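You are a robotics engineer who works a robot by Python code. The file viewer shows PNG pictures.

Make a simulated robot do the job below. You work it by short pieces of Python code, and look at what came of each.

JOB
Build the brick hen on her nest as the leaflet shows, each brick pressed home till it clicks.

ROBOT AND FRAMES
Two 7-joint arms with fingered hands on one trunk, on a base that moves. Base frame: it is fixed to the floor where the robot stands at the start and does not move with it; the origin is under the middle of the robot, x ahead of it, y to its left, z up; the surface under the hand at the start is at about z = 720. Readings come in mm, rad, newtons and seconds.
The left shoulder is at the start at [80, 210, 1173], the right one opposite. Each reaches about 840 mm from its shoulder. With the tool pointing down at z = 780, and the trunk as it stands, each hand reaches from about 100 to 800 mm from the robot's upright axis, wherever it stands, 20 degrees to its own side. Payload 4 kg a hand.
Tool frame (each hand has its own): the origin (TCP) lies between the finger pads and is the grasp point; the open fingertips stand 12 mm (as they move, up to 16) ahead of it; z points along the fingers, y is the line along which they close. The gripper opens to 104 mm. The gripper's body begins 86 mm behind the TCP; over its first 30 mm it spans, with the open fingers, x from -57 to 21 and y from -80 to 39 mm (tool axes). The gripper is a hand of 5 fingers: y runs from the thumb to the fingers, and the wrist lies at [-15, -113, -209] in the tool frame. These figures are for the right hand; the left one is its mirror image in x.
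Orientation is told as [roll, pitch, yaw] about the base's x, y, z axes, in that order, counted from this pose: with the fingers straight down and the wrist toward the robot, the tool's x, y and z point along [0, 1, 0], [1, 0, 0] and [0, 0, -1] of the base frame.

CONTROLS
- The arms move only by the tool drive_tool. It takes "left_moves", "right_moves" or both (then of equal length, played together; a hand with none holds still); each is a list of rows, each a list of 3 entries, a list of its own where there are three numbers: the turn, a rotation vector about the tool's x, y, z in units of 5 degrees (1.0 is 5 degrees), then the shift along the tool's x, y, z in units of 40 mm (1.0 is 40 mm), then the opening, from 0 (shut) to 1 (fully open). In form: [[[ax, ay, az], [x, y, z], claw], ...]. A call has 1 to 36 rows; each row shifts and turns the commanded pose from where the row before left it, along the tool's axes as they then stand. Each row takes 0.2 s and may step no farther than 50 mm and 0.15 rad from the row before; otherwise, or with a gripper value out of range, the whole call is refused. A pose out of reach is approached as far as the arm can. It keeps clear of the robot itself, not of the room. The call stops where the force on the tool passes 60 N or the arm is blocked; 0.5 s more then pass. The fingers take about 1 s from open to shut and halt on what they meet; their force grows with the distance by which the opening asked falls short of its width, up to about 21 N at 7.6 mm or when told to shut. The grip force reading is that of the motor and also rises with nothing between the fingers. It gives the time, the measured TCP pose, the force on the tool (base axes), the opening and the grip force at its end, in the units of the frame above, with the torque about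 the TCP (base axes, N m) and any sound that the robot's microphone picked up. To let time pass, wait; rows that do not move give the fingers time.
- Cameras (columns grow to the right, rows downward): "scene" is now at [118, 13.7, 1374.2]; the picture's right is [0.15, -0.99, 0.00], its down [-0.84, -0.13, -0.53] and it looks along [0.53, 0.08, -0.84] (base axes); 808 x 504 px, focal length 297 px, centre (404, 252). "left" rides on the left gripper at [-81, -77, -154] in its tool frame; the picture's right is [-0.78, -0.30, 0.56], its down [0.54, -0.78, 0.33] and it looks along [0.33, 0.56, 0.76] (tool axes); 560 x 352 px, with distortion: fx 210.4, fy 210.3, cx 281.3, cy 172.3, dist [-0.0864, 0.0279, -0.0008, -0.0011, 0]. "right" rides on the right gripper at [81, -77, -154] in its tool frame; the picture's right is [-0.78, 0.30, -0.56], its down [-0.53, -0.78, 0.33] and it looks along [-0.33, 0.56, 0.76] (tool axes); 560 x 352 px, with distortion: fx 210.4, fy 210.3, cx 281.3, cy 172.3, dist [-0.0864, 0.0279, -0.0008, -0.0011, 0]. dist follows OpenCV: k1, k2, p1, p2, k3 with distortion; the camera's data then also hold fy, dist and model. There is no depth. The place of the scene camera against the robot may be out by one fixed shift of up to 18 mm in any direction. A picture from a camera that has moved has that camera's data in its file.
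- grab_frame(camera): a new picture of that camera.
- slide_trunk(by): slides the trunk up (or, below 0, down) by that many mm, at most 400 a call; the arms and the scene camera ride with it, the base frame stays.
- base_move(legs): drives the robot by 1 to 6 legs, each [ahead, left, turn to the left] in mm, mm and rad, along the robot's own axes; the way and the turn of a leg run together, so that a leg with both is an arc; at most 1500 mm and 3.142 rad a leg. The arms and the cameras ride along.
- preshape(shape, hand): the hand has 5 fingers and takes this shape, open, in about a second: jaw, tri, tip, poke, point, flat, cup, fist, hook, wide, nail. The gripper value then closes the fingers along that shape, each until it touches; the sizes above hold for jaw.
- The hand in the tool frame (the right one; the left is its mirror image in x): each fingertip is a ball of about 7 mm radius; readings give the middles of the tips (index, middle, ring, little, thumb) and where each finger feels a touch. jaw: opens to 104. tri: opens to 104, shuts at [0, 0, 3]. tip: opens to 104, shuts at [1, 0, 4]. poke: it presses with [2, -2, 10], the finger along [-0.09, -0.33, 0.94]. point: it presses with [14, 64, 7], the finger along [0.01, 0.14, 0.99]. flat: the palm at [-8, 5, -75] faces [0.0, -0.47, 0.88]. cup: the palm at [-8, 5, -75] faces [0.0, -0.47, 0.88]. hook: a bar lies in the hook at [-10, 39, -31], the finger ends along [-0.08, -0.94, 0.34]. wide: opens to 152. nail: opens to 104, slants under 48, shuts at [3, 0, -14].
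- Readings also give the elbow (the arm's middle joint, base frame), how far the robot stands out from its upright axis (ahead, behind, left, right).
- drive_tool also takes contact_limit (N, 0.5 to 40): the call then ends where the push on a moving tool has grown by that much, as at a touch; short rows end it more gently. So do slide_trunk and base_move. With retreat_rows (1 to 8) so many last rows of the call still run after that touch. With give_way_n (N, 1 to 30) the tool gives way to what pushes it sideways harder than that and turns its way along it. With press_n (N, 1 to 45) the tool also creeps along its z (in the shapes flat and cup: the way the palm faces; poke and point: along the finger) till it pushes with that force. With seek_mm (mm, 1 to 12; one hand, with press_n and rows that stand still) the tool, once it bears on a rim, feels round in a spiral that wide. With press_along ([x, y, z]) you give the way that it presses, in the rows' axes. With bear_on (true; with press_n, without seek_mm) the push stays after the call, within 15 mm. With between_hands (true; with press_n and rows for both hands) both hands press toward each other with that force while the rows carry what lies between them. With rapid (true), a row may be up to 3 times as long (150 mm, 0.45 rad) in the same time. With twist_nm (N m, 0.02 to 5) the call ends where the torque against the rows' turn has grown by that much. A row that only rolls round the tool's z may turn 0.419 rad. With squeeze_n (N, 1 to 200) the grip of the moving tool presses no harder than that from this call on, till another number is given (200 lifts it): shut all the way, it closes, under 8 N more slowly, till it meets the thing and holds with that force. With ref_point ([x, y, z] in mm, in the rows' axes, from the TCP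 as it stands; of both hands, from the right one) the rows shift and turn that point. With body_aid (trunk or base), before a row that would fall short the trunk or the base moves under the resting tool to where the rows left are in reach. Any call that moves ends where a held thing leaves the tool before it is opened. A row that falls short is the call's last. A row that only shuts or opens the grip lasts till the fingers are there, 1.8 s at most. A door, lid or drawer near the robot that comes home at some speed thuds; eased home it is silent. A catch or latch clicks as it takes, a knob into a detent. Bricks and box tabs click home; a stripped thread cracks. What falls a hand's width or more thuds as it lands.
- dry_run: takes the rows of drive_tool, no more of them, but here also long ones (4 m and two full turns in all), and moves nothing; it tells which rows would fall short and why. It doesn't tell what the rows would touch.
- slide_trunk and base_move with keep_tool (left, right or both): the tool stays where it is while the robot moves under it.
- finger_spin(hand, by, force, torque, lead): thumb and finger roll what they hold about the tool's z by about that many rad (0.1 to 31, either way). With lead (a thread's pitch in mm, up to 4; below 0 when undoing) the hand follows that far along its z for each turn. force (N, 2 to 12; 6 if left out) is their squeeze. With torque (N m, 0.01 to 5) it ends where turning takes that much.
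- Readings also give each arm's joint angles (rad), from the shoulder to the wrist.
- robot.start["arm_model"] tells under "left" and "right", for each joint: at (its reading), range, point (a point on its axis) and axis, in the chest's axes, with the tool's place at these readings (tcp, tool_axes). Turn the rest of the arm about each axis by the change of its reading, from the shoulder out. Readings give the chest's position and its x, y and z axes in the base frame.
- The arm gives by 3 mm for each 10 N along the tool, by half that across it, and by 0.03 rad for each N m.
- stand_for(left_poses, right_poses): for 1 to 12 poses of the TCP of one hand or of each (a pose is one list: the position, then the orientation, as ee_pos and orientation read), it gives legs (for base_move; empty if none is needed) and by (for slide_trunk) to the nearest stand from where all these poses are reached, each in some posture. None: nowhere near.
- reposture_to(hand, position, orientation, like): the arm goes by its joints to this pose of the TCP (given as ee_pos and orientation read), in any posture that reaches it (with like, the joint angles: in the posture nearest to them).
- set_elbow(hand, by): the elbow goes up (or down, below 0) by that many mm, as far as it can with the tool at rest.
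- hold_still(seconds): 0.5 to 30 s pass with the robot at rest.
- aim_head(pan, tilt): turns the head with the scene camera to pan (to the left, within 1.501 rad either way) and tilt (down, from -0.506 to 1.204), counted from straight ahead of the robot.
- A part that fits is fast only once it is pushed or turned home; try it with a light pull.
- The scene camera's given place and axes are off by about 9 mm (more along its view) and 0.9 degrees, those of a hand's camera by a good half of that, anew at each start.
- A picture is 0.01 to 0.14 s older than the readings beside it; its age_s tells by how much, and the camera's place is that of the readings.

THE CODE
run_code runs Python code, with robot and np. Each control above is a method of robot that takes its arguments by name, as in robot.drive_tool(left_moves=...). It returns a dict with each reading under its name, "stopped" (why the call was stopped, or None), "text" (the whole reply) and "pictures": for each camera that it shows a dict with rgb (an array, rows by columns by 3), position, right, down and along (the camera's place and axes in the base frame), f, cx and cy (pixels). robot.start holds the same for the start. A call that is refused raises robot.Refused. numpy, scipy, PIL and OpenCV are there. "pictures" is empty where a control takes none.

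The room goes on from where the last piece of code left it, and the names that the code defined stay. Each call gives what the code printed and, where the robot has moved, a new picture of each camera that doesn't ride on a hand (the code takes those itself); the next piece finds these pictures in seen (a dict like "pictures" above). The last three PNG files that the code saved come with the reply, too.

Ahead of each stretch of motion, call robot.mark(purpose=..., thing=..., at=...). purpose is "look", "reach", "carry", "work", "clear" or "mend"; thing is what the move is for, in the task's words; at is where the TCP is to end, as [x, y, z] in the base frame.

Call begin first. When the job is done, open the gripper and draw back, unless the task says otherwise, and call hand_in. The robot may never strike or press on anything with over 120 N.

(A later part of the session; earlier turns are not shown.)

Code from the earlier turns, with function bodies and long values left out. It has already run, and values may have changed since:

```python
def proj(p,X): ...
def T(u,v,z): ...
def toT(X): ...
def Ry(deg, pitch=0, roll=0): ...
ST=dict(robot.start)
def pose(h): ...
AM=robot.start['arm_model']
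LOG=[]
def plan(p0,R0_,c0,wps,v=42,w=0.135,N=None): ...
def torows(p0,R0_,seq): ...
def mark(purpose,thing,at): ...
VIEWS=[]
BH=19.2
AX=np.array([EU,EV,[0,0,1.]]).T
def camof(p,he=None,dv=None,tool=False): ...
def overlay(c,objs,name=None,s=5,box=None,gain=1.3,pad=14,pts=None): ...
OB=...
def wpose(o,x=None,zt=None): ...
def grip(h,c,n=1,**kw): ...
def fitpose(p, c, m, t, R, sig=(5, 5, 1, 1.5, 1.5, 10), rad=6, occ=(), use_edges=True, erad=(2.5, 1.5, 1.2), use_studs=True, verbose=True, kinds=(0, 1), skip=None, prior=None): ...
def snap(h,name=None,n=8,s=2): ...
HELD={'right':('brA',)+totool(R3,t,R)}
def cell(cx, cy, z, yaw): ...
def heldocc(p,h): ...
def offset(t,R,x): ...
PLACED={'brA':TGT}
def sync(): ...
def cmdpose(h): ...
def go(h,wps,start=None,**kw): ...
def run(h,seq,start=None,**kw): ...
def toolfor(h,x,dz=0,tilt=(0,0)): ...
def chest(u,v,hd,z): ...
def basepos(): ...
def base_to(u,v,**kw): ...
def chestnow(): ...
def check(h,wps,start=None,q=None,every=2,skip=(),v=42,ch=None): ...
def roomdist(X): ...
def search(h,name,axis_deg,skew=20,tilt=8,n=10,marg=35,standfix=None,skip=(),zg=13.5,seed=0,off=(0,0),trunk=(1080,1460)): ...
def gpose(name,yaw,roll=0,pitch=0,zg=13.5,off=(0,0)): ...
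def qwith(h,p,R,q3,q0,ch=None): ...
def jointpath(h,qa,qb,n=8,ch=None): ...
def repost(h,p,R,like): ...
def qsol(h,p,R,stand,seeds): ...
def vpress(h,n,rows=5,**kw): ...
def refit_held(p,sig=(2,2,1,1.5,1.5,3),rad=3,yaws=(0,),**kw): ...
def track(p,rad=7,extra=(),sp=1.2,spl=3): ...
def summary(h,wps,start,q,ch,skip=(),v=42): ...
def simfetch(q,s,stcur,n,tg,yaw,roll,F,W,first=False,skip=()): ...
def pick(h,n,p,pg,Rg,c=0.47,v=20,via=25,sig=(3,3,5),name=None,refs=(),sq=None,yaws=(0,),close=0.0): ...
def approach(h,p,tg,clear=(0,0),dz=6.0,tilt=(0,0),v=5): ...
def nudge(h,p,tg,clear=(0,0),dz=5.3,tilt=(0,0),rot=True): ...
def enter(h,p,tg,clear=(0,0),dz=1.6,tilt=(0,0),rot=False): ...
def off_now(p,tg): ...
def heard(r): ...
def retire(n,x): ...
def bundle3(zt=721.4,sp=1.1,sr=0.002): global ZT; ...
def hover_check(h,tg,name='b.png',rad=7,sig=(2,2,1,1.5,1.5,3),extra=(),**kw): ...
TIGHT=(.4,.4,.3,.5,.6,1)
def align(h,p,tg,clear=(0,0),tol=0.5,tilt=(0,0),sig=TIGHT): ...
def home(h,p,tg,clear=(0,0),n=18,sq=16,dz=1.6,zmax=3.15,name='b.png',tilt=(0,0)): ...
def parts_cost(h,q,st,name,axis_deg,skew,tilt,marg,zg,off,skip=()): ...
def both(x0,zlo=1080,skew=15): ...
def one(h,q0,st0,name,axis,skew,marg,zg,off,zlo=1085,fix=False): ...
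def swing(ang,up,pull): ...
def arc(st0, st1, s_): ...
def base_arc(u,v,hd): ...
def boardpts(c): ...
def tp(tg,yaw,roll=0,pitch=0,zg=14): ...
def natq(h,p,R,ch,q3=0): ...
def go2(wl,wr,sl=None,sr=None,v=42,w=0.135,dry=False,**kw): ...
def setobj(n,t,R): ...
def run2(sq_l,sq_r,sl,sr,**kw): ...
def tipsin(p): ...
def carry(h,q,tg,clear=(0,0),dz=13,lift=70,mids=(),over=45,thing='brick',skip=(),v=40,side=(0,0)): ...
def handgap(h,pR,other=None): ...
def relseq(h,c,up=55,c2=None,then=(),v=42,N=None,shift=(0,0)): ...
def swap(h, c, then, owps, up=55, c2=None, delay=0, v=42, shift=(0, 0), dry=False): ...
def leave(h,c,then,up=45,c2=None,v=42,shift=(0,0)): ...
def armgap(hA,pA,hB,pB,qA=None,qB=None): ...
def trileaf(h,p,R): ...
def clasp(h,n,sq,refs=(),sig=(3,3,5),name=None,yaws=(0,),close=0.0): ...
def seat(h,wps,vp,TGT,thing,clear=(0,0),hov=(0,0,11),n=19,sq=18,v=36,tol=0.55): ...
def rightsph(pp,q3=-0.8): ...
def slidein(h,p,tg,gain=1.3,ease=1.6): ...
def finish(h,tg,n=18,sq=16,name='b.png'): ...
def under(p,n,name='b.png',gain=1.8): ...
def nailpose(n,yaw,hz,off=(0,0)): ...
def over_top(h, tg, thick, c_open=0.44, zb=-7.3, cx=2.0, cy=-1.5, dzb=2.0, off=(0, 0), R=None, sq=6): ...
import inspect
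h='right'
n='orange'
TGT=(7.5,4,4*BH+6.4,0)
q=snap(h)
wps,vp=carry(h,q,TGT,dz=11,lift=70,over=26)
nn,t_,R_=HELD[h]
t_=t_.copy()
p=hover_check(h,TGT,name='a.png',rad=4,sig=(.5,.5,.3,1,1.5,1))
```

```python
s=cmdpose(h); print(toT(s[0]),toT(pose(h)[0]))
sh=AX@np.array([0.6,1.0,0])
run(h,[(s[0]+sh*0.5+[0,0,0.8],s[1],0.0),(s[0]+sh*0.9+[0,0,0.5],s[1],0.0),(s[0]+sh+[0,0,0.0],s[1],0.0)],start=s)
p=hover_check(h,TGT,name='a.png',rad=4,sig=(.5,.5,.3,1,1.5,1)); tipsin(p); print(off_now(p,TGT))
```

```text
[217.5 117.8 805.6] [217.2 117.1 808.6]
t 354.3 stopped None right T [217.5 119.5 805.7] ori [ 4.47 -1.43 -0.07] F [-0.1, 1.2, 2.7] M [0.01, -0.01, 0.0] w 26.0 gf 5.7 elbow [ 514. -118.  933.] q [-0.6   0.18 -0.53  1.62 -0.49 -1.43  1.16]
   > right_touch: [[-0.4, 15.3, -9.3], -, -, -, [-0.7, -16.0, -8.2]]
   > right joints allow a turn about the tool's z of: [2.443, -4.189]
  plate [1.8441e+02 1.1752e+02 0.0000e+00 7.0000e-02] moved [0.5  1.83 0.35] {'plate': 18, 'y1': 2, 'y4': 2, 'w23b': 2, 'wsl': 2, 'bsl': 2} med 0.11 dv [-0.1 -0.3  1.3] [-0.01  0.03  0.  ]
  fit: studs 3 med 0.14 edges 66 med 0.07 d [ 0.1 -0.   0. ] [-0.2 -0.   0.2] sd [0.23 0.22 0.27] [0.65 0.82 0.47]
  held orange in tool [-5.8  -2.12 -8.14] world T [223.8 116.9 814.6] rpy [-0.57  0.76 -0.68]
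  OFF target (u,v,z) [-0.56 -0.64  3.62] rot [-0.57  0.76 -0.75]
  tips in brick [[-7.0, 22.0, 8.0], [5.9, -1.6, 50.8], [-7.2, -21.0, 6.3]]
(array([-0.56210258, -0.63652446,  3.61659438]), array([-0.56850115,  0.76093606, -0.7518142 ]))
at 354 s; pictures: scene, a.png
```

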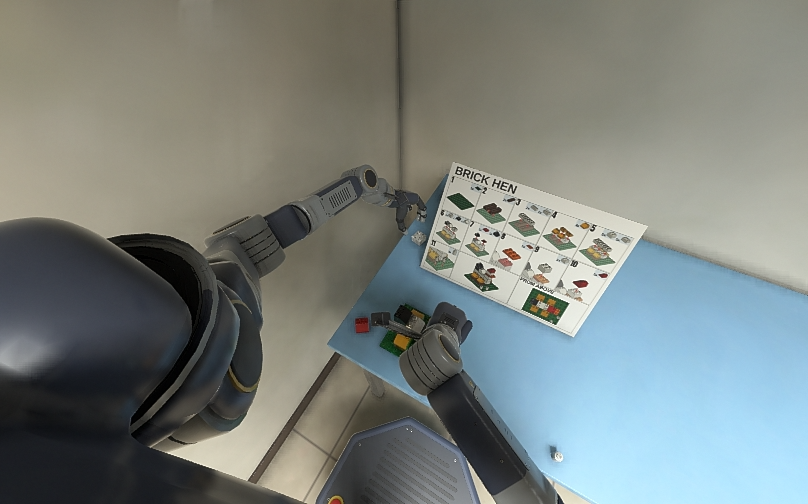

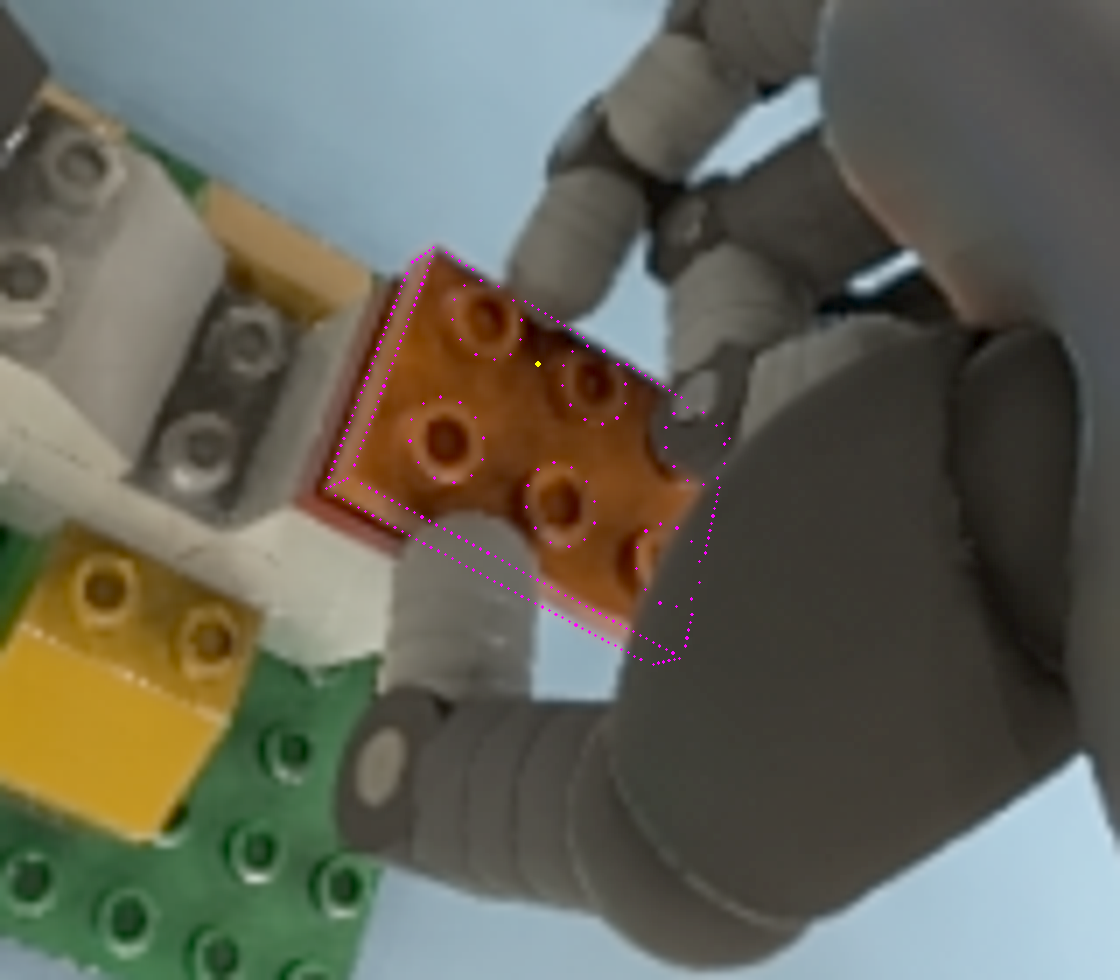

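```python
import copy
x0=OB['plate']['x'].copy(); H0=HELD[h]
res=[]
for k in range(4):
    pp=snap(h); heldocc(pp,h); track(pp,4,sp=6,spl=0.3); res.append(off_now(pp,TGT)[0]); print(res[-1].round(2))
print(np.mean(res,0))
```

```text
  plate [1.8441e+02 1.1752e+02 0.0000e+00 8.0000e-02] moved [0. 0. 0.] {'plate': 18, 'y1': 2, 'y4': 2, 'w23b': 2, 'wsl': 2, 'bsl': 2} med 0.11 dv [-0.1 -0.3  1.4] [0.01 0.03 0.  ]
[-0.57 -0.67  3.71]
  plate [1.8441e+02 1.1752e+02 0.0000e+00 8.0000e-02] moved [0. 0. 0.] {'plate': 18, 'y1': 2, 'y4': 2, 'w23b': 2, 'wsl': 2, 'bsl': 2} med 0.11 dv [-0.1 -0.3  1.4] [0.01 0.03 0.  ]
[-0.58 -0.67  3.72]
  plate [1.8441e+02 1.1752e+02 0.0000e+00 8.0000e-02] moved [0. 0. 0.] {'plate': 18, 'y1': 2, 'y4': 2, 'w23b': 2, 'wsl': 2, 'bsl': 2} med 0.11 dv [-0.1 -0.3  1.4] [0.01 0.03 0.  ]
[-0.58 -0.68  3.72]
  plate [1.8441e+02 1.1752e+02 0.0000e+00 8.0000e-02] moved [ 0.  0. -0.] {'plate': 18, 'y1': 2, 'y4': 2, 'w23b': 2, 'wsl': 2, 'bsl': 2} med 0.11 dv [-0.1 -0.3  1.4] [0.01 0.03 0.  ]
[-0.57 -0.67  3.71]
[-0.57323072 -0.67275316  3.71546528]
at 354 s; pictures: none, as the robot has not moved
```

```python
print(len(VIEWS))
from PIL import Image
Image.fromarray(pp['rgb']).resize((1120,704),Image.LANCZOS).save('a.png')
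print(LOG[-1][:2500])
```

```text
172
t: 354.3
left_ee_pos: [774.7, 292.7, 777.7]
left_orientation: [-0.264, -0.002, -0.561]
left_ft_force: [0.1, -0.3, -0.9]
left_moment: [0.02, 0.02, 0.01]
left_width: 51.1
left_gripper_force: 0.0
left_shape: tri
left_fingertips: [[-8.4, 32.6, 4.3], [7.6, 33.7, 3.8], [24.7, -7.1, -56.1], [36.3, -8.5, -61.5], [-0.5, -33.6, 2.4]]
left_joint angles: [0.805, 0.967, -1.353, 0.752, 1.538, -0.738, -0.459]
left_elbow: [439.9, 517.1, 1056.4]
right_ee_pos: [449.8, 195.4, 805.7]
right_orientation: [0.078, -0.025, -0.359]
right_ft_force: [-0.1, 1.2, 2.7]
right_moment: [0.01, -0.01, 0.0]
right_width: 26.0
right_gripper_force: 5.7
right_shape: nail
right_fingertips: [[1.4, 20.2, -14.9], [-8.4, -2.0, -59.2], [-24.8, -3.3, -65.9], [-36.9, -6.9, -71.8], [2.1, -22.8, -14.7]]
right_touch: [[-0.4, 15.3, -9.3], -, -, -, [-0.7, -16.0, -8.2]]
right_joint angles: [-0.604, 0.182, -0.534, 1.625, -0.489, -1.431, 1.162]
right_elbow: [123.6, 1.2, 933.3]
right joints allow a turn about the tool's z of: [2.443, -4.189]
trunk travel left (down, up): [-604.0, 236.0]
robot x, y, heading: [85.8, 222.0, -0.35]
stands out: [695.0, 270.0, 475.0, 298.0]
chest position: [86.1, 224.3, 1228.3]
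chest axes: [[0.9382, -0.346, -0.0018], [0.346, 0.9382, -0.0013], [0.0021, 0.0005, 1.0]]
head pan, tilt: [0.499, 0.949]
at 354 s; pictures: a.png
```

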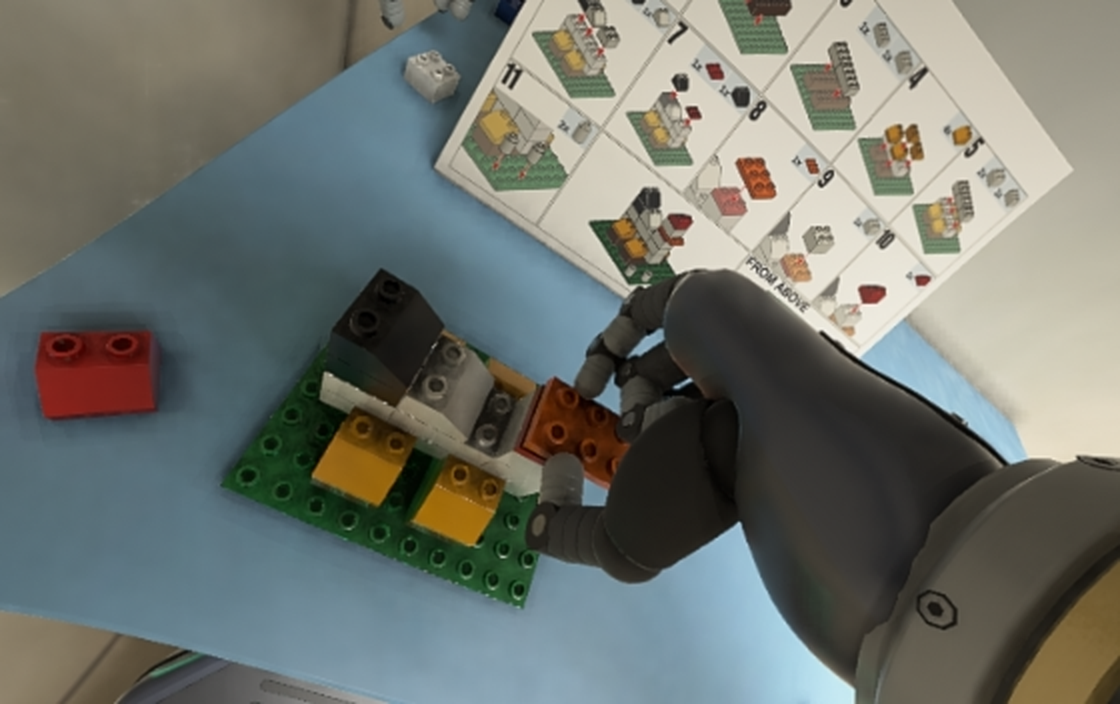

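```python
import cv2
def shift(a,b,box):
    x0,y0,x1,y1=box
    A=cv2.GaussianBlur(cv2.cvtColor(np.clip(a['rgb'],0,255).astype(np.uint8),cv2.COLOR_RGB2GRAY).astype(np.float32),(0,0),0.8)
    B=cv2.GaussianBlur(cv2.cvtColor(np.clip(b['rgb'],0,255).astype(np.uint8),cv2.COLOR_RGB2GRAY).astype(np.float32),(0,0),0.8)
    W=np.array([[1,0,x0],[0,1,y0]],np.float32)
    _,W=cv2.findTransformECC(A[y0:y1,x0:x1],B,W,cv2.MOTION_TRANSLATION,(3,100,1e-5),None,1)
    return (W[:,2]-[x0,y0]).round(2)
V_=VIEWS[-10:-3]
bx=dict(rsl=(12,158,88,215),plate=(125,245,250,290),tail=(165,138,240,200),org=(272,195,305,230),leaf=(240,30,370,120))
for a,b in zip(V_[:-1],V_[1:]): print(toT(b['tp']).round(1),{k:shift(a,b,v).tolist() for k,v in bx.items()})
c=camof(pp)
for nm,X in dict(rsl=T(42,75,735),plate=T(170,70,728),tail=T(150,116,800),org=T(215,116,821),leaf=T(200,330,770)).items():
    print(nm,[(proj(c,X-AX[:,i])-proj(c,X)).round(2).tolist() for i in range(3)])
```

```text
[217.2 117.5 810.5] {'rsl': [4.14, 2.07], 'plate': [2.66, 0.67], 'tail': [1.29, -0.24], 'org': [0.02, -0.01], 'leaf': [0.74, -0.29]}
[216.8 118.8 809.2] {'rsl': [-1.92, -0.25], 'plate': [-0.39, 0.49], 'tail': [-0.49, -0.25], 'org': [0.14, 0.06], 'leaf': [0.29, -0.55]}
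[217.4 117.7 809.1] {'rsl': [0.49, -0.83], 'plate': [-0.01, -0.97], 'tail': [0.1, -0.84], 'org': [-0.16, -0.09], 'leaf': [-0.22, -0.33]}
[217.2 117.1 808.6] {'rsl': [0.55, -0.51], 'plate': [1.61, -0.07], 'tail': [1.64, -0.61], 'org': [0.2, 0.04], 'leaf': [1.09, -0.33]}
[217.5 119.5 805.7] {'rsl': [-2.31, 1.0], 'plate': [0.23, 0.31], 'tail': [-0.14, 0.4], 'org': [0.13, 0.02], 'leaf': [-0.45, 0.06]}
[217.5 119.5 805.7] {'rsl': [0.01, -0.0], 'plate': [0.01, -0.0], 'tail': [0.0, -0.0], 'org': [0.01, 0.0], 'leaf': [0.0, 0.0]}
rsl [[-1.34, -0.59], [-1.12, 0.96], [0.45, 0.41]]
plate [[-0.94, -0.41], [-0.51, 0.97], [-0.15, 0.08]]
tail [[-1.11, -0.61], [-0.59, 0.98], [-0.28, 0.44]]
org [[-0.99, -0.55], [-0.33, 1.07], [-0.64, 0.3]]
leaf [[-0.5, -0.38], [-0.15, 0.34], [-0.35, 0.41]]
at 354 s; pictures: none, as the robot has not moved
```

```python
OB['plate']['x'][[0,1,3]]=[184.2,116.9,-0.1]; sync()
over_top(h,TGT,6.4,R=Ry(0,0,2),sq=9,off=(-8,0),dzb=3.0)
OB[n]['held']=False; OB[n]['x']=cell(*TGT)+[0,0,3,0]
p=snap(h); p['occ']=[(OB[n]['m'],wpose(OB[n]))]; track(p,4)
OB[n]['x']=cell(*TGT)+[0,0,3,0]
t,R=fitpose(p,camof(p),OB[n]['m'],*wpose(OB[n]),sig=(2,2,2,3,3,2),rad=3); offset(t,R,cell(*TGT))
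overlay(camof(p),[(OB[n]['m'],(t,R))],'a.png',s=8,pad=35,gain=1.5); print(ST['right_fingertips'])
```

```text
[217.5 119.5 805.7] [217.9 118.3 820.5]
t 355.8 stopped None right T [217.8 118.8 822. ] ori [ 2.01 -0.06 -0.13] F [-0.1, 0.3, 0.2] M [0.0, 0.01, 0.02] w 11.8 gf 0.0 elbow [ 503. -103.  934.] q [-0.62  0.24 -0.53  1.63 -0.46 -1.53  1.13]
   > right joints allow a turn about the tool's z of: [0.873, -4.189]
  plate [1.8472e+02 1.1805e+02 0.0000e+00 1.5000e-01] moved [0.52 1.15 0.25] {'plate': 20, 'y1': 2, 'y4': 2, 'w23b': 2, 'wsl': 2, 'bsl': 2} med 0.09 dv [-0.1 -0.2 -0.7] [0.04 0.06 0.  ]
  fit: studs 1 med 0.87 edges 71 med 0.09 d [-0.3 -0.1 -0.1] [-0.6  1.4  0.1] sd [0.55 0.72 1.39] [1.34 1.42 0.72]
  OFF target (u,v,z) [-0.34 -0.15  2.9 ] rot [-0.61  1.39  0.07]
[[4.4, 9.7, -13.0], [-9.0, -4.7, -46.9], [-25.0, -7.3, -55.3], [-35.8, -7.3, -62.5], [2.8, -16.4, -14.0]]
at 356 s; pictures: scene, a.png
```

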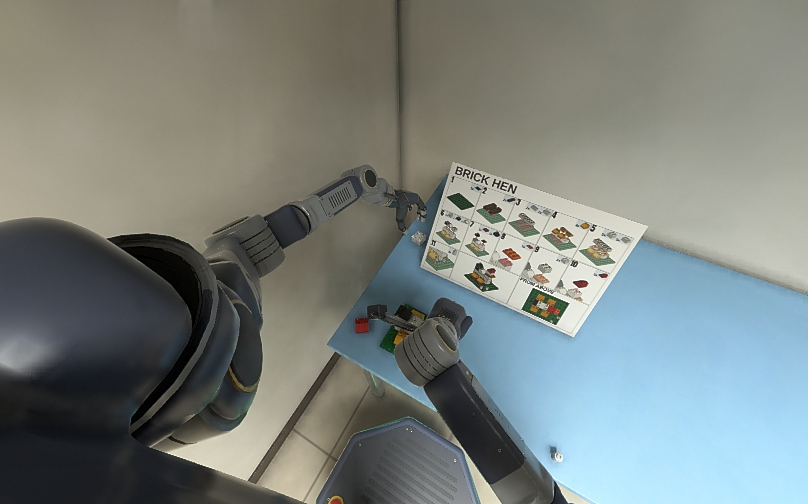

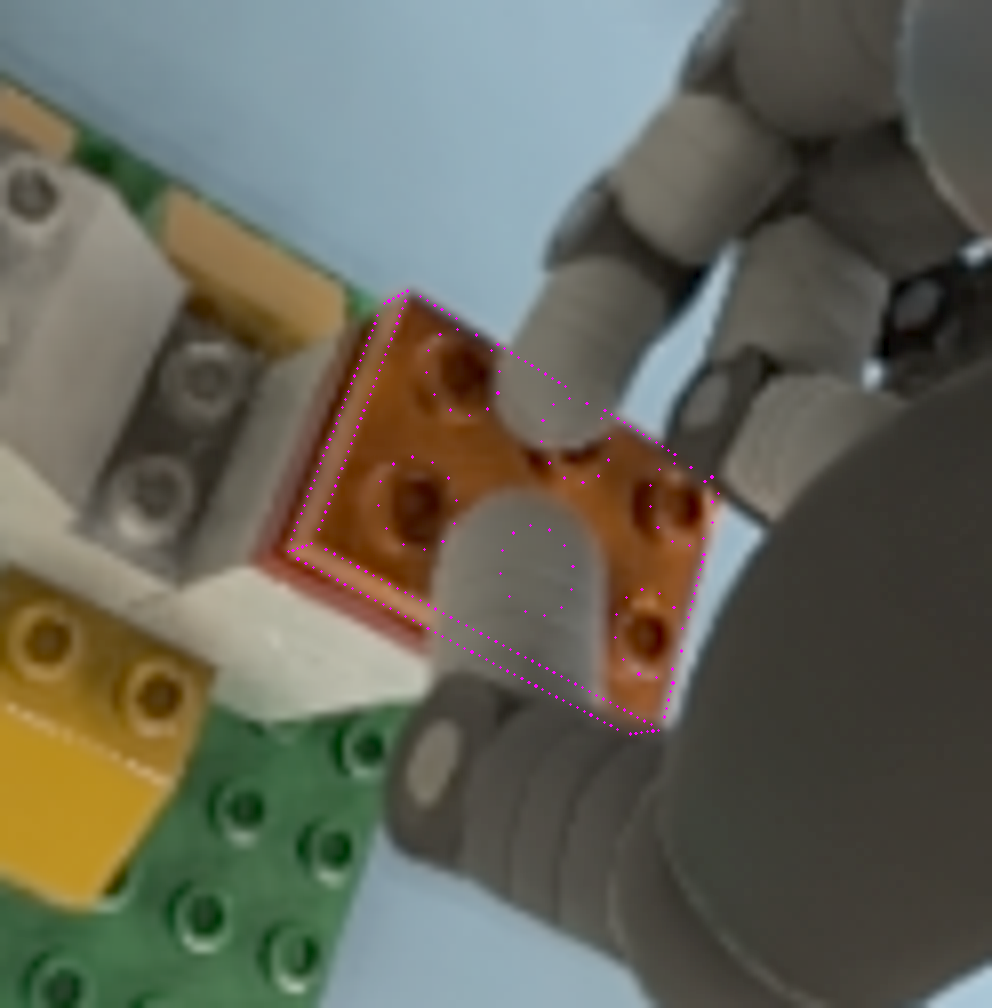

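```python
grip(h,0.0,squeeze_n=9)
pt,Rt=pose(h); tm=pt+Rt@np.mean([ST['right_fingertips'][0],ST['right_fingertips'][4]],0); ctr=cell(7,4,0,0); print(toT(tm),ctr)
sh=np.clip(ctr[:2]-toT(tm)[:2]+[-0.5,0],-3,3)
r=vpress(h,22,8,shift=(sh[0],sh[1],-2)); print(heard(r))
```

```text
t 356.7 stopped None right T [217.3 118.8 822.5] ori [ 2.01 -0.06 -0.13] F [-0.5, -1.1, 0.1] M [0.01, -0.01, -0.01] w 0.0 gf 6.7 elbow [ 503. -103.  934.] q [-0.62  0.24 -0.53  1.63 -0.46 -1.53  1.13]
   > right joints allow a turn about the tool's z of: [0.873, -4.189]
   tips [[4.1, 5.3, -13.5], [-9.0, -4.7, -46.9], [-25.0, -7.3, -55.3], [-35.8, -7.3, -62.5], [1.8, -7.2, -13.5]]
[214.9 117.9 836.1] [2.16721377e+02 1.18135802e+02 6.40000000e+00 1.52827796e-01]
t 358.4 stopped None right T [218.  118.9 811. ] ori [ 2.81 -0.8  -0.24] F [-5.9, -2.6, 22.1] M [0.1, -0.1, -0.02] w 0.0 gf 9.1 elbow [ 505. -108.  932.] q [-0.61  0.22 -0.53  1.61 -0.47 -1.48  1.15]
   > right_touch: [[4.8, 0.7, -9.9], -, -, -, -]
   > right joints allow a turn about the tool's z of: [2.443, -4.189]
   > heard: click
   tips [[5.5, 1.8, -16.0], [-8.1, -1.7, -59.5], [2.4, -8.0, -17.0]]
True
at 358 s; pictures: scene
```

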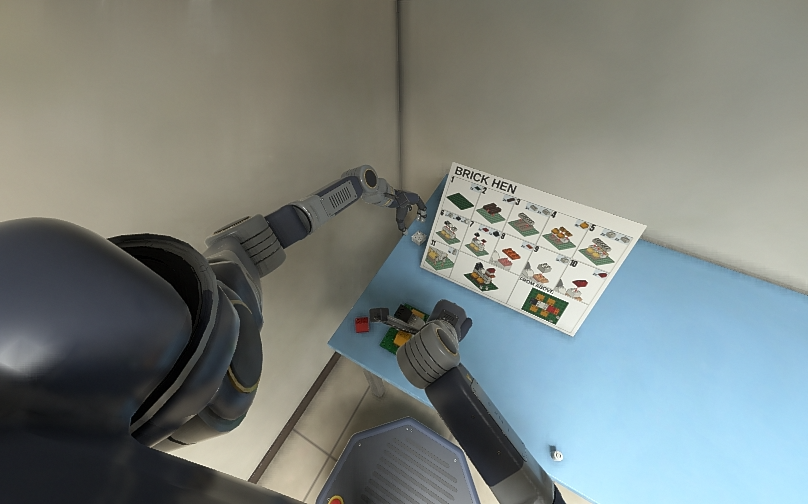

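```python
PLACED[n]=TGT; sync()
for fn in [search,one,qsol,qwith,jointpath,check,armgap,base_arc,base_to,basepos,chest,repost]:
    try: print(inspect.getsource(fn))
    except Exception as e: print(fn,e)
for k in ('egg1','egg2','rsl','w22c'): print(k,OB[k]['x'],{a:b for a,b in OB[k]['m'].items() if a in ('H','kind','nx','ny','studs')},OB[k]['m']['V'].min(0),OB[k]['m']['V'].max(0))
print(PLACED)
```

```text
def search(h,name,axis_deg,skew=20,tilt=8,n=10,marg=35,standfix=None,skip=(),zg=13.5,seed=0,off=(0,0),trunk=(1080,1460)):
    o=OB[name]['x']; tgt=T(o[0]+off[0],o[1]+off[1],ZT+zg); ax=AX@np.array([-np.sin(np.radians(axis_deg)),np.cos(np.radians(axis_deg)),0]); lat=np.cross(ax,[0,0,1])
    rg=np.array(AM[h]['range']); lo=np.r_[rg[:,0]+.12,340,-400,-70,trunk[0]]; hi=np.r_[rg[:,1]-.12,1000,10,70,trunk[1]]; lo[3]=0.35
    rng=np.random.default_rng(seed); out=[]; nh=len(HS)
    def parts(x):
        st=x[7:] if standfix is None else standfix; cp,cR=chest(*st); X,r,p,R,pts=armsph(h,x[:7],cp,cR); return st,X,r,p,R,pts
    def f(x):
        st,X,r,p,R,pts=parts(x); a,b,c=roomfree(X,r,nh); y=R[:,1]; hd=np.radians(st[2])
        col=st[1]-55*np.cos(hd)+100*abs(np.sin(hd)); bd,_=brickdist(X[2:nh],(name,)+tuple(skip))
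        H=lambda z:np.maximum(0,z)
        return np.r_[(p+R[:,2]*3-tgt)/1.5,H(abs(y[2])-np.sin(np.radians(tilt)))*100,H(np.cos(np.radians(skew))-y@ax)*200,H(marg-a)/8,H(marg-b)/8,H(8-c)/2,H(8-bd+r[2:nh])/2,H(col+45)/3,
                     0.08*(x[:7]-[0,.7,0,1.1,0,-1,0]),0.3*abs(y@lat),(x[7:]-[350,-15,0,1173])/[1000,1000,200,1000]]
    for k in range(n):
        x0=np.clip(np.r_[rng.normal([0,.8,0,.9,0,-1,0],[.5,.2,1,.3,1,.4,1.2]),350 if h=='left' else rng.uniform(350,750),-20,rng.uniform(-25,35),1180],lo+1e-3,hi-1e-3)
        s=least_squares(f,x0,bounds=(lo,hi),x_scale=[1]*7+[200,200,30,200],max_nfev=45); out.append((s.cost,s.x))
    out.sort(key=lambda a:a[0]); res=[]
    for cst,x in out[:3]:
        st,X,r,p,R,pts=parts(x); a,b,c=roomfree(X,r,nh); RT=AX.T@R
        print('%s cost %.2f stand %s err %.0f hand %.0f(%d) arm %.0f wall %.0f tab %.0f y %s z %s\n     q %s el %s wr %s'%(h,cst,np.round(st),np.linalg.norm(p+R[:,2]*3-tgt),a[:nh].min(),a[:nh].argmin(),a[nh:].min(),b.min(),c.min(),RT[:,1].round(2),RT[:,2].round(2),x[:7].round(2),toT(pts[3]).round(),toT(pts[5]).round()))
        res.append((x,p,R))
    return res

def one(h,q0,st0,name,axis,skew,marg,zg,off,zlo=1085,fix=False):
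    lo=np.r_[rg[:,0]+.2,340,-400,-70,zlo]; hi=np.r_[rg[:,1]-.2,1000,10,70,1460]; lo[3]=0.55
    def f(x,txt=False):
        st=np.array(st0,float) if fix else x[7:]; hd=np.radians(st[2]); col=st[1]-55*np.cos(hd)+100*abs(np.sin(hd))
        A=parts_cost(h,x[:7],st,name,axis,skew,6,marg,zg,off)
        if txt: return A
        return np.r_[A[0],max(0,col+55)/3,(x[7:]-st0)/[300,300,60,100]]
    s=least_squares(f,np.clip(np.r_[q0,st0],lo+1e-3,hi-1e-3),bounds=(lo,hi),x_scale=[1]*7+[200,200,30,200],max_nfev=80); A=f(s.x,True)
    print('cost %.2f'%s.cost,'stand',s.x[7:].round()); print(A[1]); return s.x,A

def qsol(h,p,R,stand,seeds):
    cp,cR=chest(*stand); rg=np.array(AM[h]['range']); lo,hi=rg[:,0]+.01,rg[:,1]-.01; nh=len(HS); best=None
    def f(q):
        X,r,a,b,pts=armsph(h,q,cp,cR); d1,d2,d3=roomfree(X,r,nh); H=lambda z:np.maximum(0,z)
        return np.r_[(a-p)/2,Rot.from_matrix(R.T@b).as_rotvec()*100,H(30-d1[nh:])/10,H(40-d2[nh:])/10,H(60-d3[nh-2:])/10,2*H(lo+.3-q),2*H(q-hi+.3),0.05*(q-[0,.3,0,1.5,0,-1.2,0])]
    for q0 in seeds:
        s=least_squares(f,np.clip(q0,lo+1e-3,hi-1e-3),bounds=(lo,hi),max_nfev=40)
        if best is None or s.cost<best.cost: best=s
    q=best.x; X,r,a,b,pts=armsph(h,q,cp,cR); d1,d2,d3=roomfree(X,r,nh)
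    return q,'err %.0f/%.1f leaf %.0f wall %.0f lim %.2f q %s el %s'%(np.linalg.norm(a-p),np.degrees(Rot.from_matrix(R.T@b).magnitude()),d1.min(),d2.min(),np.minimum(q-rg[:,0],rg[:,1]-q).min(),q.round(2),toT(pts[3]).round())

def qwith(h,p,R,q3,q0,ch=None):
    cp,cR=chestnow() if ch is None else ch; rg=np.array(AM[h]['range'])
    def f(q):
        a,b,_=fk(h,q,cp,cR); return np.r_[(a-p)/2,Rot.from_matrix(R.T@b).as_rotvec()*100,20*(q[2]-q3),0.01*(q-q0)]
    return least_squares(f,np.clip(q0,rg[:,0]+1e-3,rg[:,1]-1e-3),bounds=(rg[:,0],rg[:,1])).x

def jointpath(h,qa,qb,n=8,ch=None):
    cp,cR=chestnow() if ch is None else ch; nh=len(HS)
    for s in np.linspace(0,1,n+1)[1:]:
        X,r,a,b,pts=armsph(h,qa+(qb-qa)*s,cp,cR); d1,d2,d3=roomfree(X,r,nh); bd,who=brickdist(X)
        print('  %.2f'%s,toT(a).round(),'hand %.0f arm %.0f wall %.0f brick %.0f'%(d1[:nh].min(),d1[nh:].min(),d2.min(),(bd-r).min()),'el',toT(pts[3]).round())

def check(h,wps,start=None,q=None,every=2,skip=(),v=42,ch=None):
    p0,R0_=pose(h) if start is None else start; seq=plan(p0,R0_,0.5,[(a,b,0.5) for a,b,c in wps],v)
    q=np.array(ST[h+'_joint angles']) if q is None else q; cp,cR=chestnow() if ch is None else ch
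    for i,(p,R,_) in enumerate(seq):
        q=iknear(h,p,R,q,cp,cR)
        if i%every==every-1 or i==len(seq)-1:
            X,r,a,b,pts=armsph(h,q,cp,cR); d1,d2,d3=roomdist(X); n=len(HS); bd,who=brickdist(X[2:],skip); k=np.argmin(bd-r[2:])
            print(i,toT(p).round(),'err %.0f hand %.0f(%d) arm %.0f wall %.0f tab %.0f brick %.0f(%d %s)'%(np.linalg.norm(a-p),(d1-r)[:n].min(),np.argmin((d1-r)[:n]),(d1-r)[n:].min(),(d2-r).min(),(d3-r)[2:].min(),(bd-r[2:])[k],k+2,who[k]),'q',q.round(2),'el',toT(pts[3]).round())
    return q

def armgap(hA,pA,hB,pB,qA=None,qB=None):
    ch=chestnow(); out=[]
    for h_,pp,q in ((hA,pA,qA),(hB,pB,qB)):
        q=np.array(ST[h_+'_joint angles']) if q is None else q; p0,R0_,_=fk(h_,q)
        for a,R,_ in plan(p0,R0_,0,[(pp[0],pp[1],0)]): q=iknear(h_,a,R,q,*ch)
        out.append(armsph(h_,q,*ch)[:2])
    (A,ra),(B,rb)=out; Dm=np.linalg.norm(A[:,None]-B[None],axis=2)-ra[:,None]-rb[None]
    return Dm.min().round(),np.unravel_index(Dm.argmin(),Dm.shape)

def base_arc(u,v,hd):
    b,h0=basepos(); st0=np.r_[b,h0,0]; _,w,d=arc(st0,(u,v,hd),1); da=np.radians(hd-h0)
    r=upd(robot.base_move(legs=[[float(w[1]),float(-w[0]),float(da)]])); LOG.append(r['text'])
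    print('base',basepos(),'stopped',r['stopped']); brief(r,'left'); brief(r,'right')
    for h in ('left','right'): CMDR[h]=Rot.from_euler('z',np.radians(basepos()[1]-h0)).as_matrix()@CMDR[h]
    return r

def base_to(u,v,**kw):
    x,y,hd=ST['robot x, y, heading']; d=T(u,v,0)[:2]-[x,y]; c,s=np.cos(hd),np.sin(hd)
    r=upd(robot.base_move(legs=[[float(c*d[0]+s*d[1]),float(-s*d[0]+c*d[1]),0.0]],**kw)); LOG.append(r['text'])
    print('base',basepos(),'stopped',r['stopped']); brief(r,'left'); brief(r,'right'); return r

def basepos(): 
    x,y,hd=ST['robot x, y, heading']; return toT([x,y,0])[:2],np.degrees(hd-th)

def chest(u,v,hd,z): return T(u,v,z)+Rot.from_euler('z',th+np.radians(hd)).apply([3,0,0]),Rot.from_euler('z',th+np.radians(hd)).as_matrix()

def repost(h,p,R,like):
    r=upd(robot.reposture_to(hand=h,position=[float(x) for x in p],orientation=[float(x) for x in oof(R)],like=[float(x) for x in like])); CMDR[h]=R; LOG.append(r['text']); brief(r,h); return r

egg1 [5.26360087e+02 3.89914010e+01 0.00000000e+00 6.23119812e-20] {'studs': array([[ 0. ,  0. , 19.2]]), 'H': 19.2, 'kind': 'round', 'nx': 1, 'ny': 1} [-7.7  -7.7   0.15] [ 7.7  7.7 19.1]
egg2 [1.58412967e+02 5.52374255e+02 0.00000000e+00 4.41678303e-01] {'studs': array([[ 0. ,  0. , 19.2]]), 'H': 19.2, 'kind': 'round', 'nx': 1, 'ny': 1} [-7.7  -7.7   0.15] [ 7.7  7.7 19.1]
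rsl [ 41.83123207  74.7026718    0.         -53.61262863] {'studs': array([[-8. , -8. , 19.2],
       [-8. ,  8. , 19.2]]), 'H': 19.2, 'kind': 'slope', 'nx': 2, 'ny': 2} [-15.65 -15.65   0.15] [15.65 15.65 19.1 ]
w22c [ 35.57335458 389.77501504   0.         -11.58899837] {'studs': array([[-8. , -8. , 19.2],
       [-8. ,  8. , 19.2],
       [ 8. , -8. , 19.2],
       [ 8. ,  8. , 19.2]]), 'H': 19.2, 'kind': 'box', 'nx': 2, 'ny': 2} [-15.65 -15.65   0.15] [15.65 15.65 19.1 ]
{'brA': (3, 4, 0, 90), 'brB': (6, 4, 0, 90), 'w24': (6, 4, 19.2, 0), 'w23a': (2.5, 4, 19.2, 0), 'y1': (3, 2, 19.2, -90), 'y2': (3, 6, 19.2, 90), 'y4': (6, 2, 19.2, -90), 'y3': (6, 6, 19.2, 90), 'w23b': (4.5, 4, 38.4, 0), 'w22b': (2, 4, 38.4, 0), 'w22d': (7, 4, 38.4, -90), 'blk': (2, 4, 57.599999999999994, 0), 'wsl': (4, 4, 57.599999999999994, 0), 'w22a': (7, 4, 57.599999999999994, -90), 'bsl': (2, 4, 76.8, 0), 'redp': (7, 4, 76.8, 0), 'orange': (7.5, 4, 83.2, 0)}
at 358 s; pictures: none, as the robot has not moved
```

```python
ch=chestnow(); ql=np.array(ST['left_joint angles']); sl=cmdpose('left')
T9=(7,4,4*BH+12.8,0); T10=(7,4,5*BH+12.8,180)
g9=gpose('w22c',-11.6,roll=-15,zg=14); print('grasp w22c'); q1=summary('left',[(g9[0]+[0,0,20],g9[1],0),(g9[0],g9[1],0)],sl,ql,ch,['w22c'])
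qs={}
for yaw in (0,-90):
    pl=tp(T9,yaw,roll=-15); print('place',yaw)
    w=[(g9[0]+AX@[0,-5,50],g9[1],0),(T(30,270,860),Ry((yaw-11.6)/2,0,-15),0),(pl[0]+[0,0,40],pl[1],0),(pl[0],pl[1],0)]
    qs[yaw]=(summary('left',w,g9,q1,ch,['w22c']),pl)
for yaw in (0,-90):
  for roll in (0,10,20):
    q2,pl=qs[yaw]; g=gpose('rsl',-53.6,roll=roll,zg=14,off=(-2,0)); print('from',yaw,'roll',roll)
    q3=summary('left',[(pl[0]+[0,0,50],pl[1],0),(g[0]+[0,0,130],g[1],0),(g[0],g[1],0)],pl,q2,ch,['w22c','rsl'])
    p10=tp(T10,-179.9,roll=roll)
    q4=summary('left',[(g[0]+[0,0,130],g[1],0),((g[0]+p10[0])/2+[0,0,100],Ry(-117,0,roll),0),(p10[0]+[0,0,30],p10[1],0),(p10[0],p10[1],0)],g,q3,ch,['w22c','rsl'])
print(AM['left']['range'])
```

```text
grasp w22c
    err 0 leaf 53 wall 82 brick 128 body 223 lim 0.58(j4) step 0.06 q [ 0.7   0.91 -1.31  0.61  1.58 -0.67 -0.56] el [ -56.   11. 1042.]
place 0
    err 0 leaf 38 wall 30 brick 23 body 95 lim 0.18(j1) step 0.24 q [ 1.64  0.67 -2.37  2.13  0.06 -1.03  1.05] el [ -86. -183. 1002.]
place -90
    err 0 leaf 20 wall 32 brick 17 body 197 lim 0.64(j6) step 0.21 q [ 0.96  0.9  -1.68  1.57  1.57 -1.29 -0.94] el [ -96.  -38. 1044.]
from 0 roll 0
    err 0 leaf 183 wall -35 brick 24 body 91 lim 0.13(j3) step 0.68 q [ 1.61  1.21 -2.42  1.67  1.83 -0.38 -1.21] el [-176. -180. 1138.]
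    err 0 leaf 175 wall -35 brick 25 body 170 lim 0.15(j3) step 0.13 q [ 0.38  1.38 -1.96  1.37  2.   -1.53 -2.22] el [ -18.  112. 1180.]
from 0 roll 10
    err 0 leaf 189 wall -35 brick 19 body 90 lim 0.00(j3) step 0.58 q [ 1.58  1.27 -2.57  1.76  1.17 -0.09 -0.62] el [-182. -169. 1157.]
    err 0 leaf 175 wall -35 brick 19 body 158 lim 0.03(j3) step 0.42 q [ 0.49  1.37 -1.95  1.41  2.04 -1.46 -2.38] el [ -48.   95. 1176.]
from 0 roll 20
    err 0 leaf 189 wall -33 brick 18 body 91 lim 0.00(j3) step 0.38 q [ 1.82  1.13 -2.57  1.82  0.47 -0.17 -0.29] el [-157. -236. 1116.]
    err 0 leaf 172 wall -33 brick 18 body 156 lim 0.00(j3) step 0.27 q [ 0.27  1.74 -2.56  1.43 -0.3   1.09  0.17] el [  19.  123. 1298.]
from -90 roll 0
    err 0 leaf 183 wall 10 brick 24 body 157 lim 0.00(j1) step 0.18 q [ 1.86  0.97 -2.23  1.67  1.48 -0.71 -1.16] el [-129. -245. 1069.]
    err 0 leaf 175 wall -19 brick 25 body 170 lim 0.00(j1) step 0.11 q [ 0.42  1.23 -1.78  1.37  1.82 -1.67 -2.17] el [ -26.   96. 1135.]
from -90 roll 10
    err 0 leaf 189 wall -2 brick 19 body 143 lim 0.00(j1) step 0.23 q [ 1.84  1.08 -2.41  1.76  1.32 -0.39 -1.03] el [-149. -241. 1102.]
    err 0 leaf 175 wall -27 brick 19 body 158 lim 0.00(j1) step 0.18 q [ 0.53  1.26 -1.83  1.41  1.91 -1.56 -2.33] el [ -53.   82. 1144.]
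from -90 roll 20
    err 0 leaf 188 wall -8 brick 17 body 134 lim 0.00(j1) step 0.30 q [ 1.85  1.11 -2.56  1.82  0.58 -0.19 -0.42] el [-153. -243. 1112.]
    err 0 leaf 172 wall -34 brick 18 body 156 lim 0.00(j3) step 0.27 q [ 0.27  1.74 -2.56  1.43 -0.3   1.09  0.17] el [  19.  123. 1298.]
[[-1.8675, 1.8675], [-1.15192, 2.16421], [-2.56563, 2.56563], [0.03491, 2.56563], [-2.86234, 2.86234], [-2.00713, 2.00713], [-3.00197, 3.00197]]
at 358 s; pictures: scene
```

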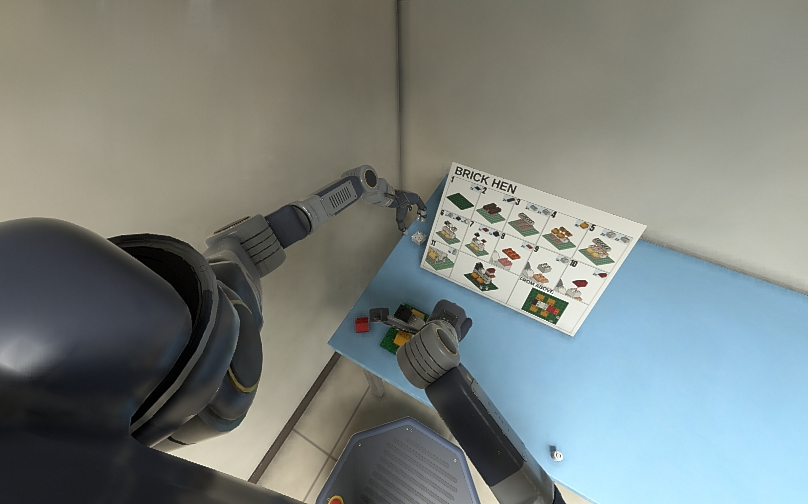

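```python
pl=tp(T9,-90,roll=-15)
for mids in ([(g9[0]+AX@[-5,-10,45],g9[1],0),(T(25,270,820),Ry(-20,0,-15),0),(T(110,170,880),Ry(-60,0,-15),0)],):
    q2=check('left',mids+[(pl[0]+[0,0,35],pl[1],0),(pl[0],pl[1],0)],start=g9,q=q1,every=1,skip=['w22c'])
qr=np.array(ST['right_joint angles']); sr=cmdpose('right')
gr=gpose('rsl',126.4,zg=14,off=(-2,0)); pr=tp(T10,0)
print('right'); 
W=(T(400,60,900),Ry(50))
qa=summary('right',[(sr[0]+[0,0,50],sr[1],0),(W[0],W[1],0)],sr,qr,ch,list(PLACED))
qb=check('right',[(T(200,50,920),Ry(90),0),(gr[0]+[0,0,110],gr[1],0),(gr[0],gr[1],0)],start=W,q=qa,every=2,skip=['rsl'])
qc=check('right',[(gr[0]+[0,0,130],gr[1],0),(T(130,90,905),Ry(60),0),(pr[0]+[0,0,35],pr[1],0),(pr[0],pr[1],0)],start=gr,q=qb,every=2,skip=['rsl'])
print(armgap('left',pl,'right',W,qA=q2,qB=qa), armgap('left',sl,'right',gr,qB=qb), armgap('left',sl,'right',(gr[0]+[0,0,130],gr[1]),qB=qb))
```

```text
0 [ 33. 383. 758.] err 0 hand 50(13) arm 145 wall 84 tab 39 brick 140(3 blue) q [ 0.78  0.92 -1.37  0.74  1.52 -0.69 -0.45] el [-7.200e+01 -1.000e+00  1.046e+03]
1 [ 29. 358. 786.] err 0 hand 46(6) arm 173 wall 60 tab 67 brick 172(4 plate) q [ 0.94  0.93 -1.44  0.96  1.43 -0.74 -0.32] el [ -96.  -30. 1049.]
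2 [ 27. 319. 804.] err 0 hand 37(3) arm 206 wall 43 tab 85 brick 156(4 plate) q [ 1.1   0.93 -1.5   1.15  1.41 -0.81 -0.33] el [-113.  -64. 1048.]
3 [ 33. 280. 819.] err 0 hand 45(3) arm 236 wall 33 tab 100 brick 143(4 plate) q [ 1.24  0.92 -1.57  1.33  1.38 -0.86 -0.31] el [-123.  -98. 1048.]
4 [ 43. 256. 830.] err 0 hand 61(3) arm 249 wall 28 tab 112 brick 126(4 bsl) q [ 1.3   0.93 -1.59  1.4   1.43 -0.93 -0.41] el [-128. -110. 1050.]
5 [ 55. 236. 841.] err 0 hand 83(3) arm 255 wall 25 tab 122 brick 111(4 bsl) q [ 1.31  0.94 -1.59  1.45  1.49 -1.01 -0.51] el [-131. -113. 1054.]
6 [ 71. 216. 852.] err 0 hand 100(12) arm 258 wall 22 tab 134 brick 96(4 bsl) q [ 1.32  0.96 -1.6   1.5   1.53 -1.08 -0.59] el [-134. -113. 1058.]
7 [ 88. 198. 862.] err 0 hand 114(12) arm 257 wall 20 tab 144 brick 84(4 bsl) q [ 1.3   0.98 -1.61  1.54  1.57 -1.14 -0.66] el [-136. -110. 1062.]
8 [106. 182. 869.] err 0 hand 131(12) arm 252 wall 19 tab 151 brick 73(4 bsl) q [ 1.27  0.99 -1.61  1.58  1.61 -1.2  -0.72] el [-137. -102. 1066.]
9 [128. 165. 874.] err 0 hand 149(12) arm 246 wall 20 tab 156 brick 63(4 bsl) q [ 1.23  1.   -1.63  1.61  1.62 -1.24 -0.76] el [-136.  -92. 1068.]
10 [155. 149. 875.] err 0 hand 165(12) arm 238 wall 25 tab 157 brick 57(4 bsl) q [ 1.17  1.   -1.64  1.64  1.63 -1.27 -0.79] el [-131.  -76. 1068.]
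11 [180. 137. 872.] err 0 hand 176(12) arm 227 wall 33 tab 154 brick 53(4 bsl) q [ 1.08  0.99 -1.65  1.64  1.64 -1.29 -0.84] el [-123.  -56. 1067.]
12 [196. 129. 867.] err 0 hand 184(12) arm 216 wall 42 tab 148 brick 48(4 bsl) q [ 1.    0.99 -1.65  1.61  1.66 -1.32 -0.91] el [-114.  -36. 1067.]
13 [214. 120. 849.] err 0 hand 183(10) arm 212 wall 52 tab 130 brick 31(2 orange) q [ 0.96  0.95 -1.68  1.6   1.62 -1.28 -0.91] el [-104.  -31. 1058.]
14 [217. 119. 834.] err 0 hand 178(10) arm 206 wall 56 tab 116 brick 17(2 orange) q [ 0.96  0.93 -1.71  1.57  1.6  -1.26 -0.94] el [-100.  -33. 1052.]
right
    err 0 leaf 173 wall 338 brick 91 body 24 lim 0.22(j4) step 0.25 q [-0.27 -0.26  0.05  2.34  0.38 -1.54 -0.55] el [ 554. -246.  944.]
1 [347.  58. 904.] err 0 hand 276(12) arm 396 wall 506 tab 150 brick 111(2 orange) q [-0.36 -0.12 -0.05  2.27  0.36 -1.6  -0.53] el [ 550. -205.  934.]
3 [272.  56. 907.] err 0 hand 280(10) arm 373 wall 428 tab 145 brick 97(2 orange) q [-0.47  0.09 -0.16  2.08  0.41 -1.64 -0.54] el [ 528. -144.  929.]
5 [200.  56. 904.] err 0 hand 281(10) arm 344 wall 356 tab 154 brick 92(2 bsl) q [-0.56  0.31 -0.23  1.82  0.51 -1.62 -0.63] el [494. -89. 938.]
7 [126.  62. 887.] err 0 hand 274(10) arm 305 wall 284 tab 169 brick 74(4 bsl) q [-0.66  0.53 -0.27  1.46  0.64 -1.54 -0.82] el [451. -44. 961.]
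9 [ 76.  70. 852.] err 0 hand 245(1) arm 259 wall 228 tab 134 brick 38(4 bsl) q [-0.73  0.72 -0.28  1.05  0.77 -1.46 -1.13] el [410. -14. 991.]
11 [ 45.  76. 786.] err 0 hand 210(17) arm 217 wall 195 tab 68 brick 31(5 bsl) q [-0.82  0.83 -0.27  0.63  0.84 -1.26 -1.36] el [ 380.   -8. 1013.]
13 [ 41.  76. 738.] err 0 hand 186(17) arm 193 wall 191 tab 20 brick 26(15 bsl) q [-0.87  0.89 -0.24  0.36  0.89 -1.12 -1.52] el [ 363.   -8. 1026.]
1 [ 43.  77. 795.] err 0 hand 213(17) arm 220 wall 193 tab 77 brick 35(5 bsl) q [-0.82  0.84 -0.27  0.65  0.83 -1.28 -1.35] el [ 378.   -6. 1015.]
3 [ 58.  79. 858.] err 0 hand 240(1) arm 254 wall 210 tab 140 brick 49(4 bsl) q [-0.76  0.79 -0.27  0.95  0.78 -1.44 -1.14] el [ 394.   -6. 1005.]
5 [ 70.  81. 876.] err 0 hand 252(1) arm 283 wall 227 tab 158 brick 60(4 bsl) q [-0.75  0.68 -0.25  1.18  0.65 -1.41 -0.84] el [414. -23. 985.]
7 [ 87.  83. 887.] err 0 hand 250(10) arm 311 wall 243 tab 169 brick 71(4 bsl) q [-0.75  0.58 -0.24  1.38  0.49 -1.4  -0.57] el [431. -41. 968.]
9 [107.  87. 894.] err 0 hand 247(10) arm 338 wall 263 tab 172 brick 78(4 bsl) q [-0.77  0.49 -0.22  1.53  0.32 -1.4  -0.3 ] el [445. -60. 956.]
11 [127.  91. 898.] err 0 hand 244(12) arm 362 wall 286 tab 164 brick 78(2 bsl) q [-0.8   0.43 -0.21  1.64  0.13 -1.42 -0.04] el [456. -76. 948.]
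13 [149.  97. 899.] err 0 hand 239(12) arm 380 wall 314 tab 159 brick 76(2 bsl) q [-0.83  0.38 -0.21  1.72 -0.06 -1.46  0.22] el [464. -88. 943.]
15 [171. 103. 897.] err 0 hand 230(2) arm 393 wall 331 tab 157 brick 74(2 bsl) q [-0.87  0.35 -0.2   1.75 -0.24 -1.52  0.47] el [468. -96. 941.]
17 [189. 109. 892.] err 0 hand 217(3) arm 396 wall 322 tab 156 brick 74(2 bsl) q [-0.91  0.34 -0.2   1.74 -0.39 -1.6   0.71] el [ 467. -100.  940.]
19 [201. 113. 886.] err 0 hand 208(3) arm 396 wall 310 tab 158 brick 70(2 orange) q [-0.95  0.37 -0.19  1.68 -0.51 -1.71  0.96] el [458. -99. 942.]
21 [217. 118. 854.] err 0 hand 188(3) arm 381 wall 324 tab 136 brick 41(2 orange) q [-0.93  0.29 -0.18  1.66 -0.52 -1.62  1.  ] el [ 478. -111.  936.]
(np.float64(84.0), (np.int64(6), np.int64(3))) (np.float64(93.0), (np.int64(18), np.int64(17))) (np.float64(34.0), (np.int64(20), np.int64(13)))
at 358 s; pictures: scene
```

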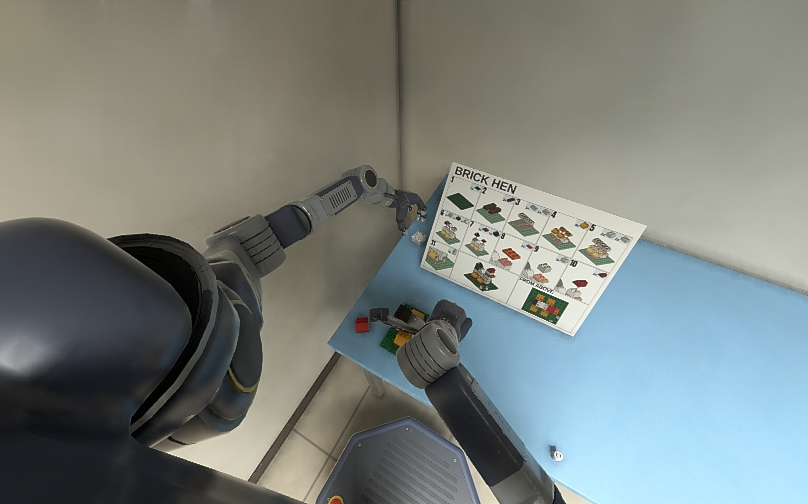

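```python
w=[(g9[0],g9[1],0.5),(g9[0]+AX@[-5,-10,45],g9[1],0.5),(T(25,270,820),Ry(-20,0,-15),0.5),(T(110,170,880),Ry(-60,0,-15),0.5)]
d=robot.dry_run(left_moves=torows(*sl,plan(*sl,0.5,w))); print(d['text'])
for W in [(T(410,110,890),Ry(45)),(T(400,130,890),Ry(60)),(T(420,130,870),Ry(70))]:
    qa=summary('right',[(sr[0]+[0,0,50],sr[1],0),(W[0],W[1],0)],sr,qr,ch,list(PLACED)); print(armgap('left',pl,'right',W,qA=q2,qB=qa),armgap('left',(pl[0]+[0,0,50],pl[1]),'right',W,qA=q2,qB=qa))
```

```text
every row is in reach
left fingertips at the last pose, as now bent (base frame): [[530.0, 244.0, 879.0], [547.0, 247.0, 874.0], [572.0, 292.0, 928.0], [583.0, 295.0, 930.0], [528.0, 312.0, 877.0]]
    err 0 leaf 172 wall 339 brick 91 body 43 lim 0.36(j4) step 0.28 q [-0.16 -0.12  0.01  2.2   0.37 -1.54 -0.54] el [ 538. -208.  934.]
(np.float64(86.0), (np.int64(6), np.int64(3))) (np.float64(80.0), (np.int64(6), np.int64(6)))
    err 0 leaf 171 wall 339 brick 91 body 54 lim 0.33(j6) step 0.24 q [-0.07  0.04 -0.02  2.06  0.51 -1.68 -0.78] el [ 530. -160.  929.]
(np.float64(71.0), (np.int64(6), np.int64(3))) (np.float64(65.0), (np.int64(6), np.int64(6)))
    err 0 leaf 171 wall 340 brick 91 body 58 lim 0.26(j6) step 0.25 q [-0.04  0.06  0.06  1.97  0.61 -1.75 -1.04] el [ 528. -155.  929.]
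(np.float64(83.0), (np.int64(6), np.int64(3))) (np.float64(82.0), (np.int64(6), np.int64(6)))
at 358 s; pictures: scene
```

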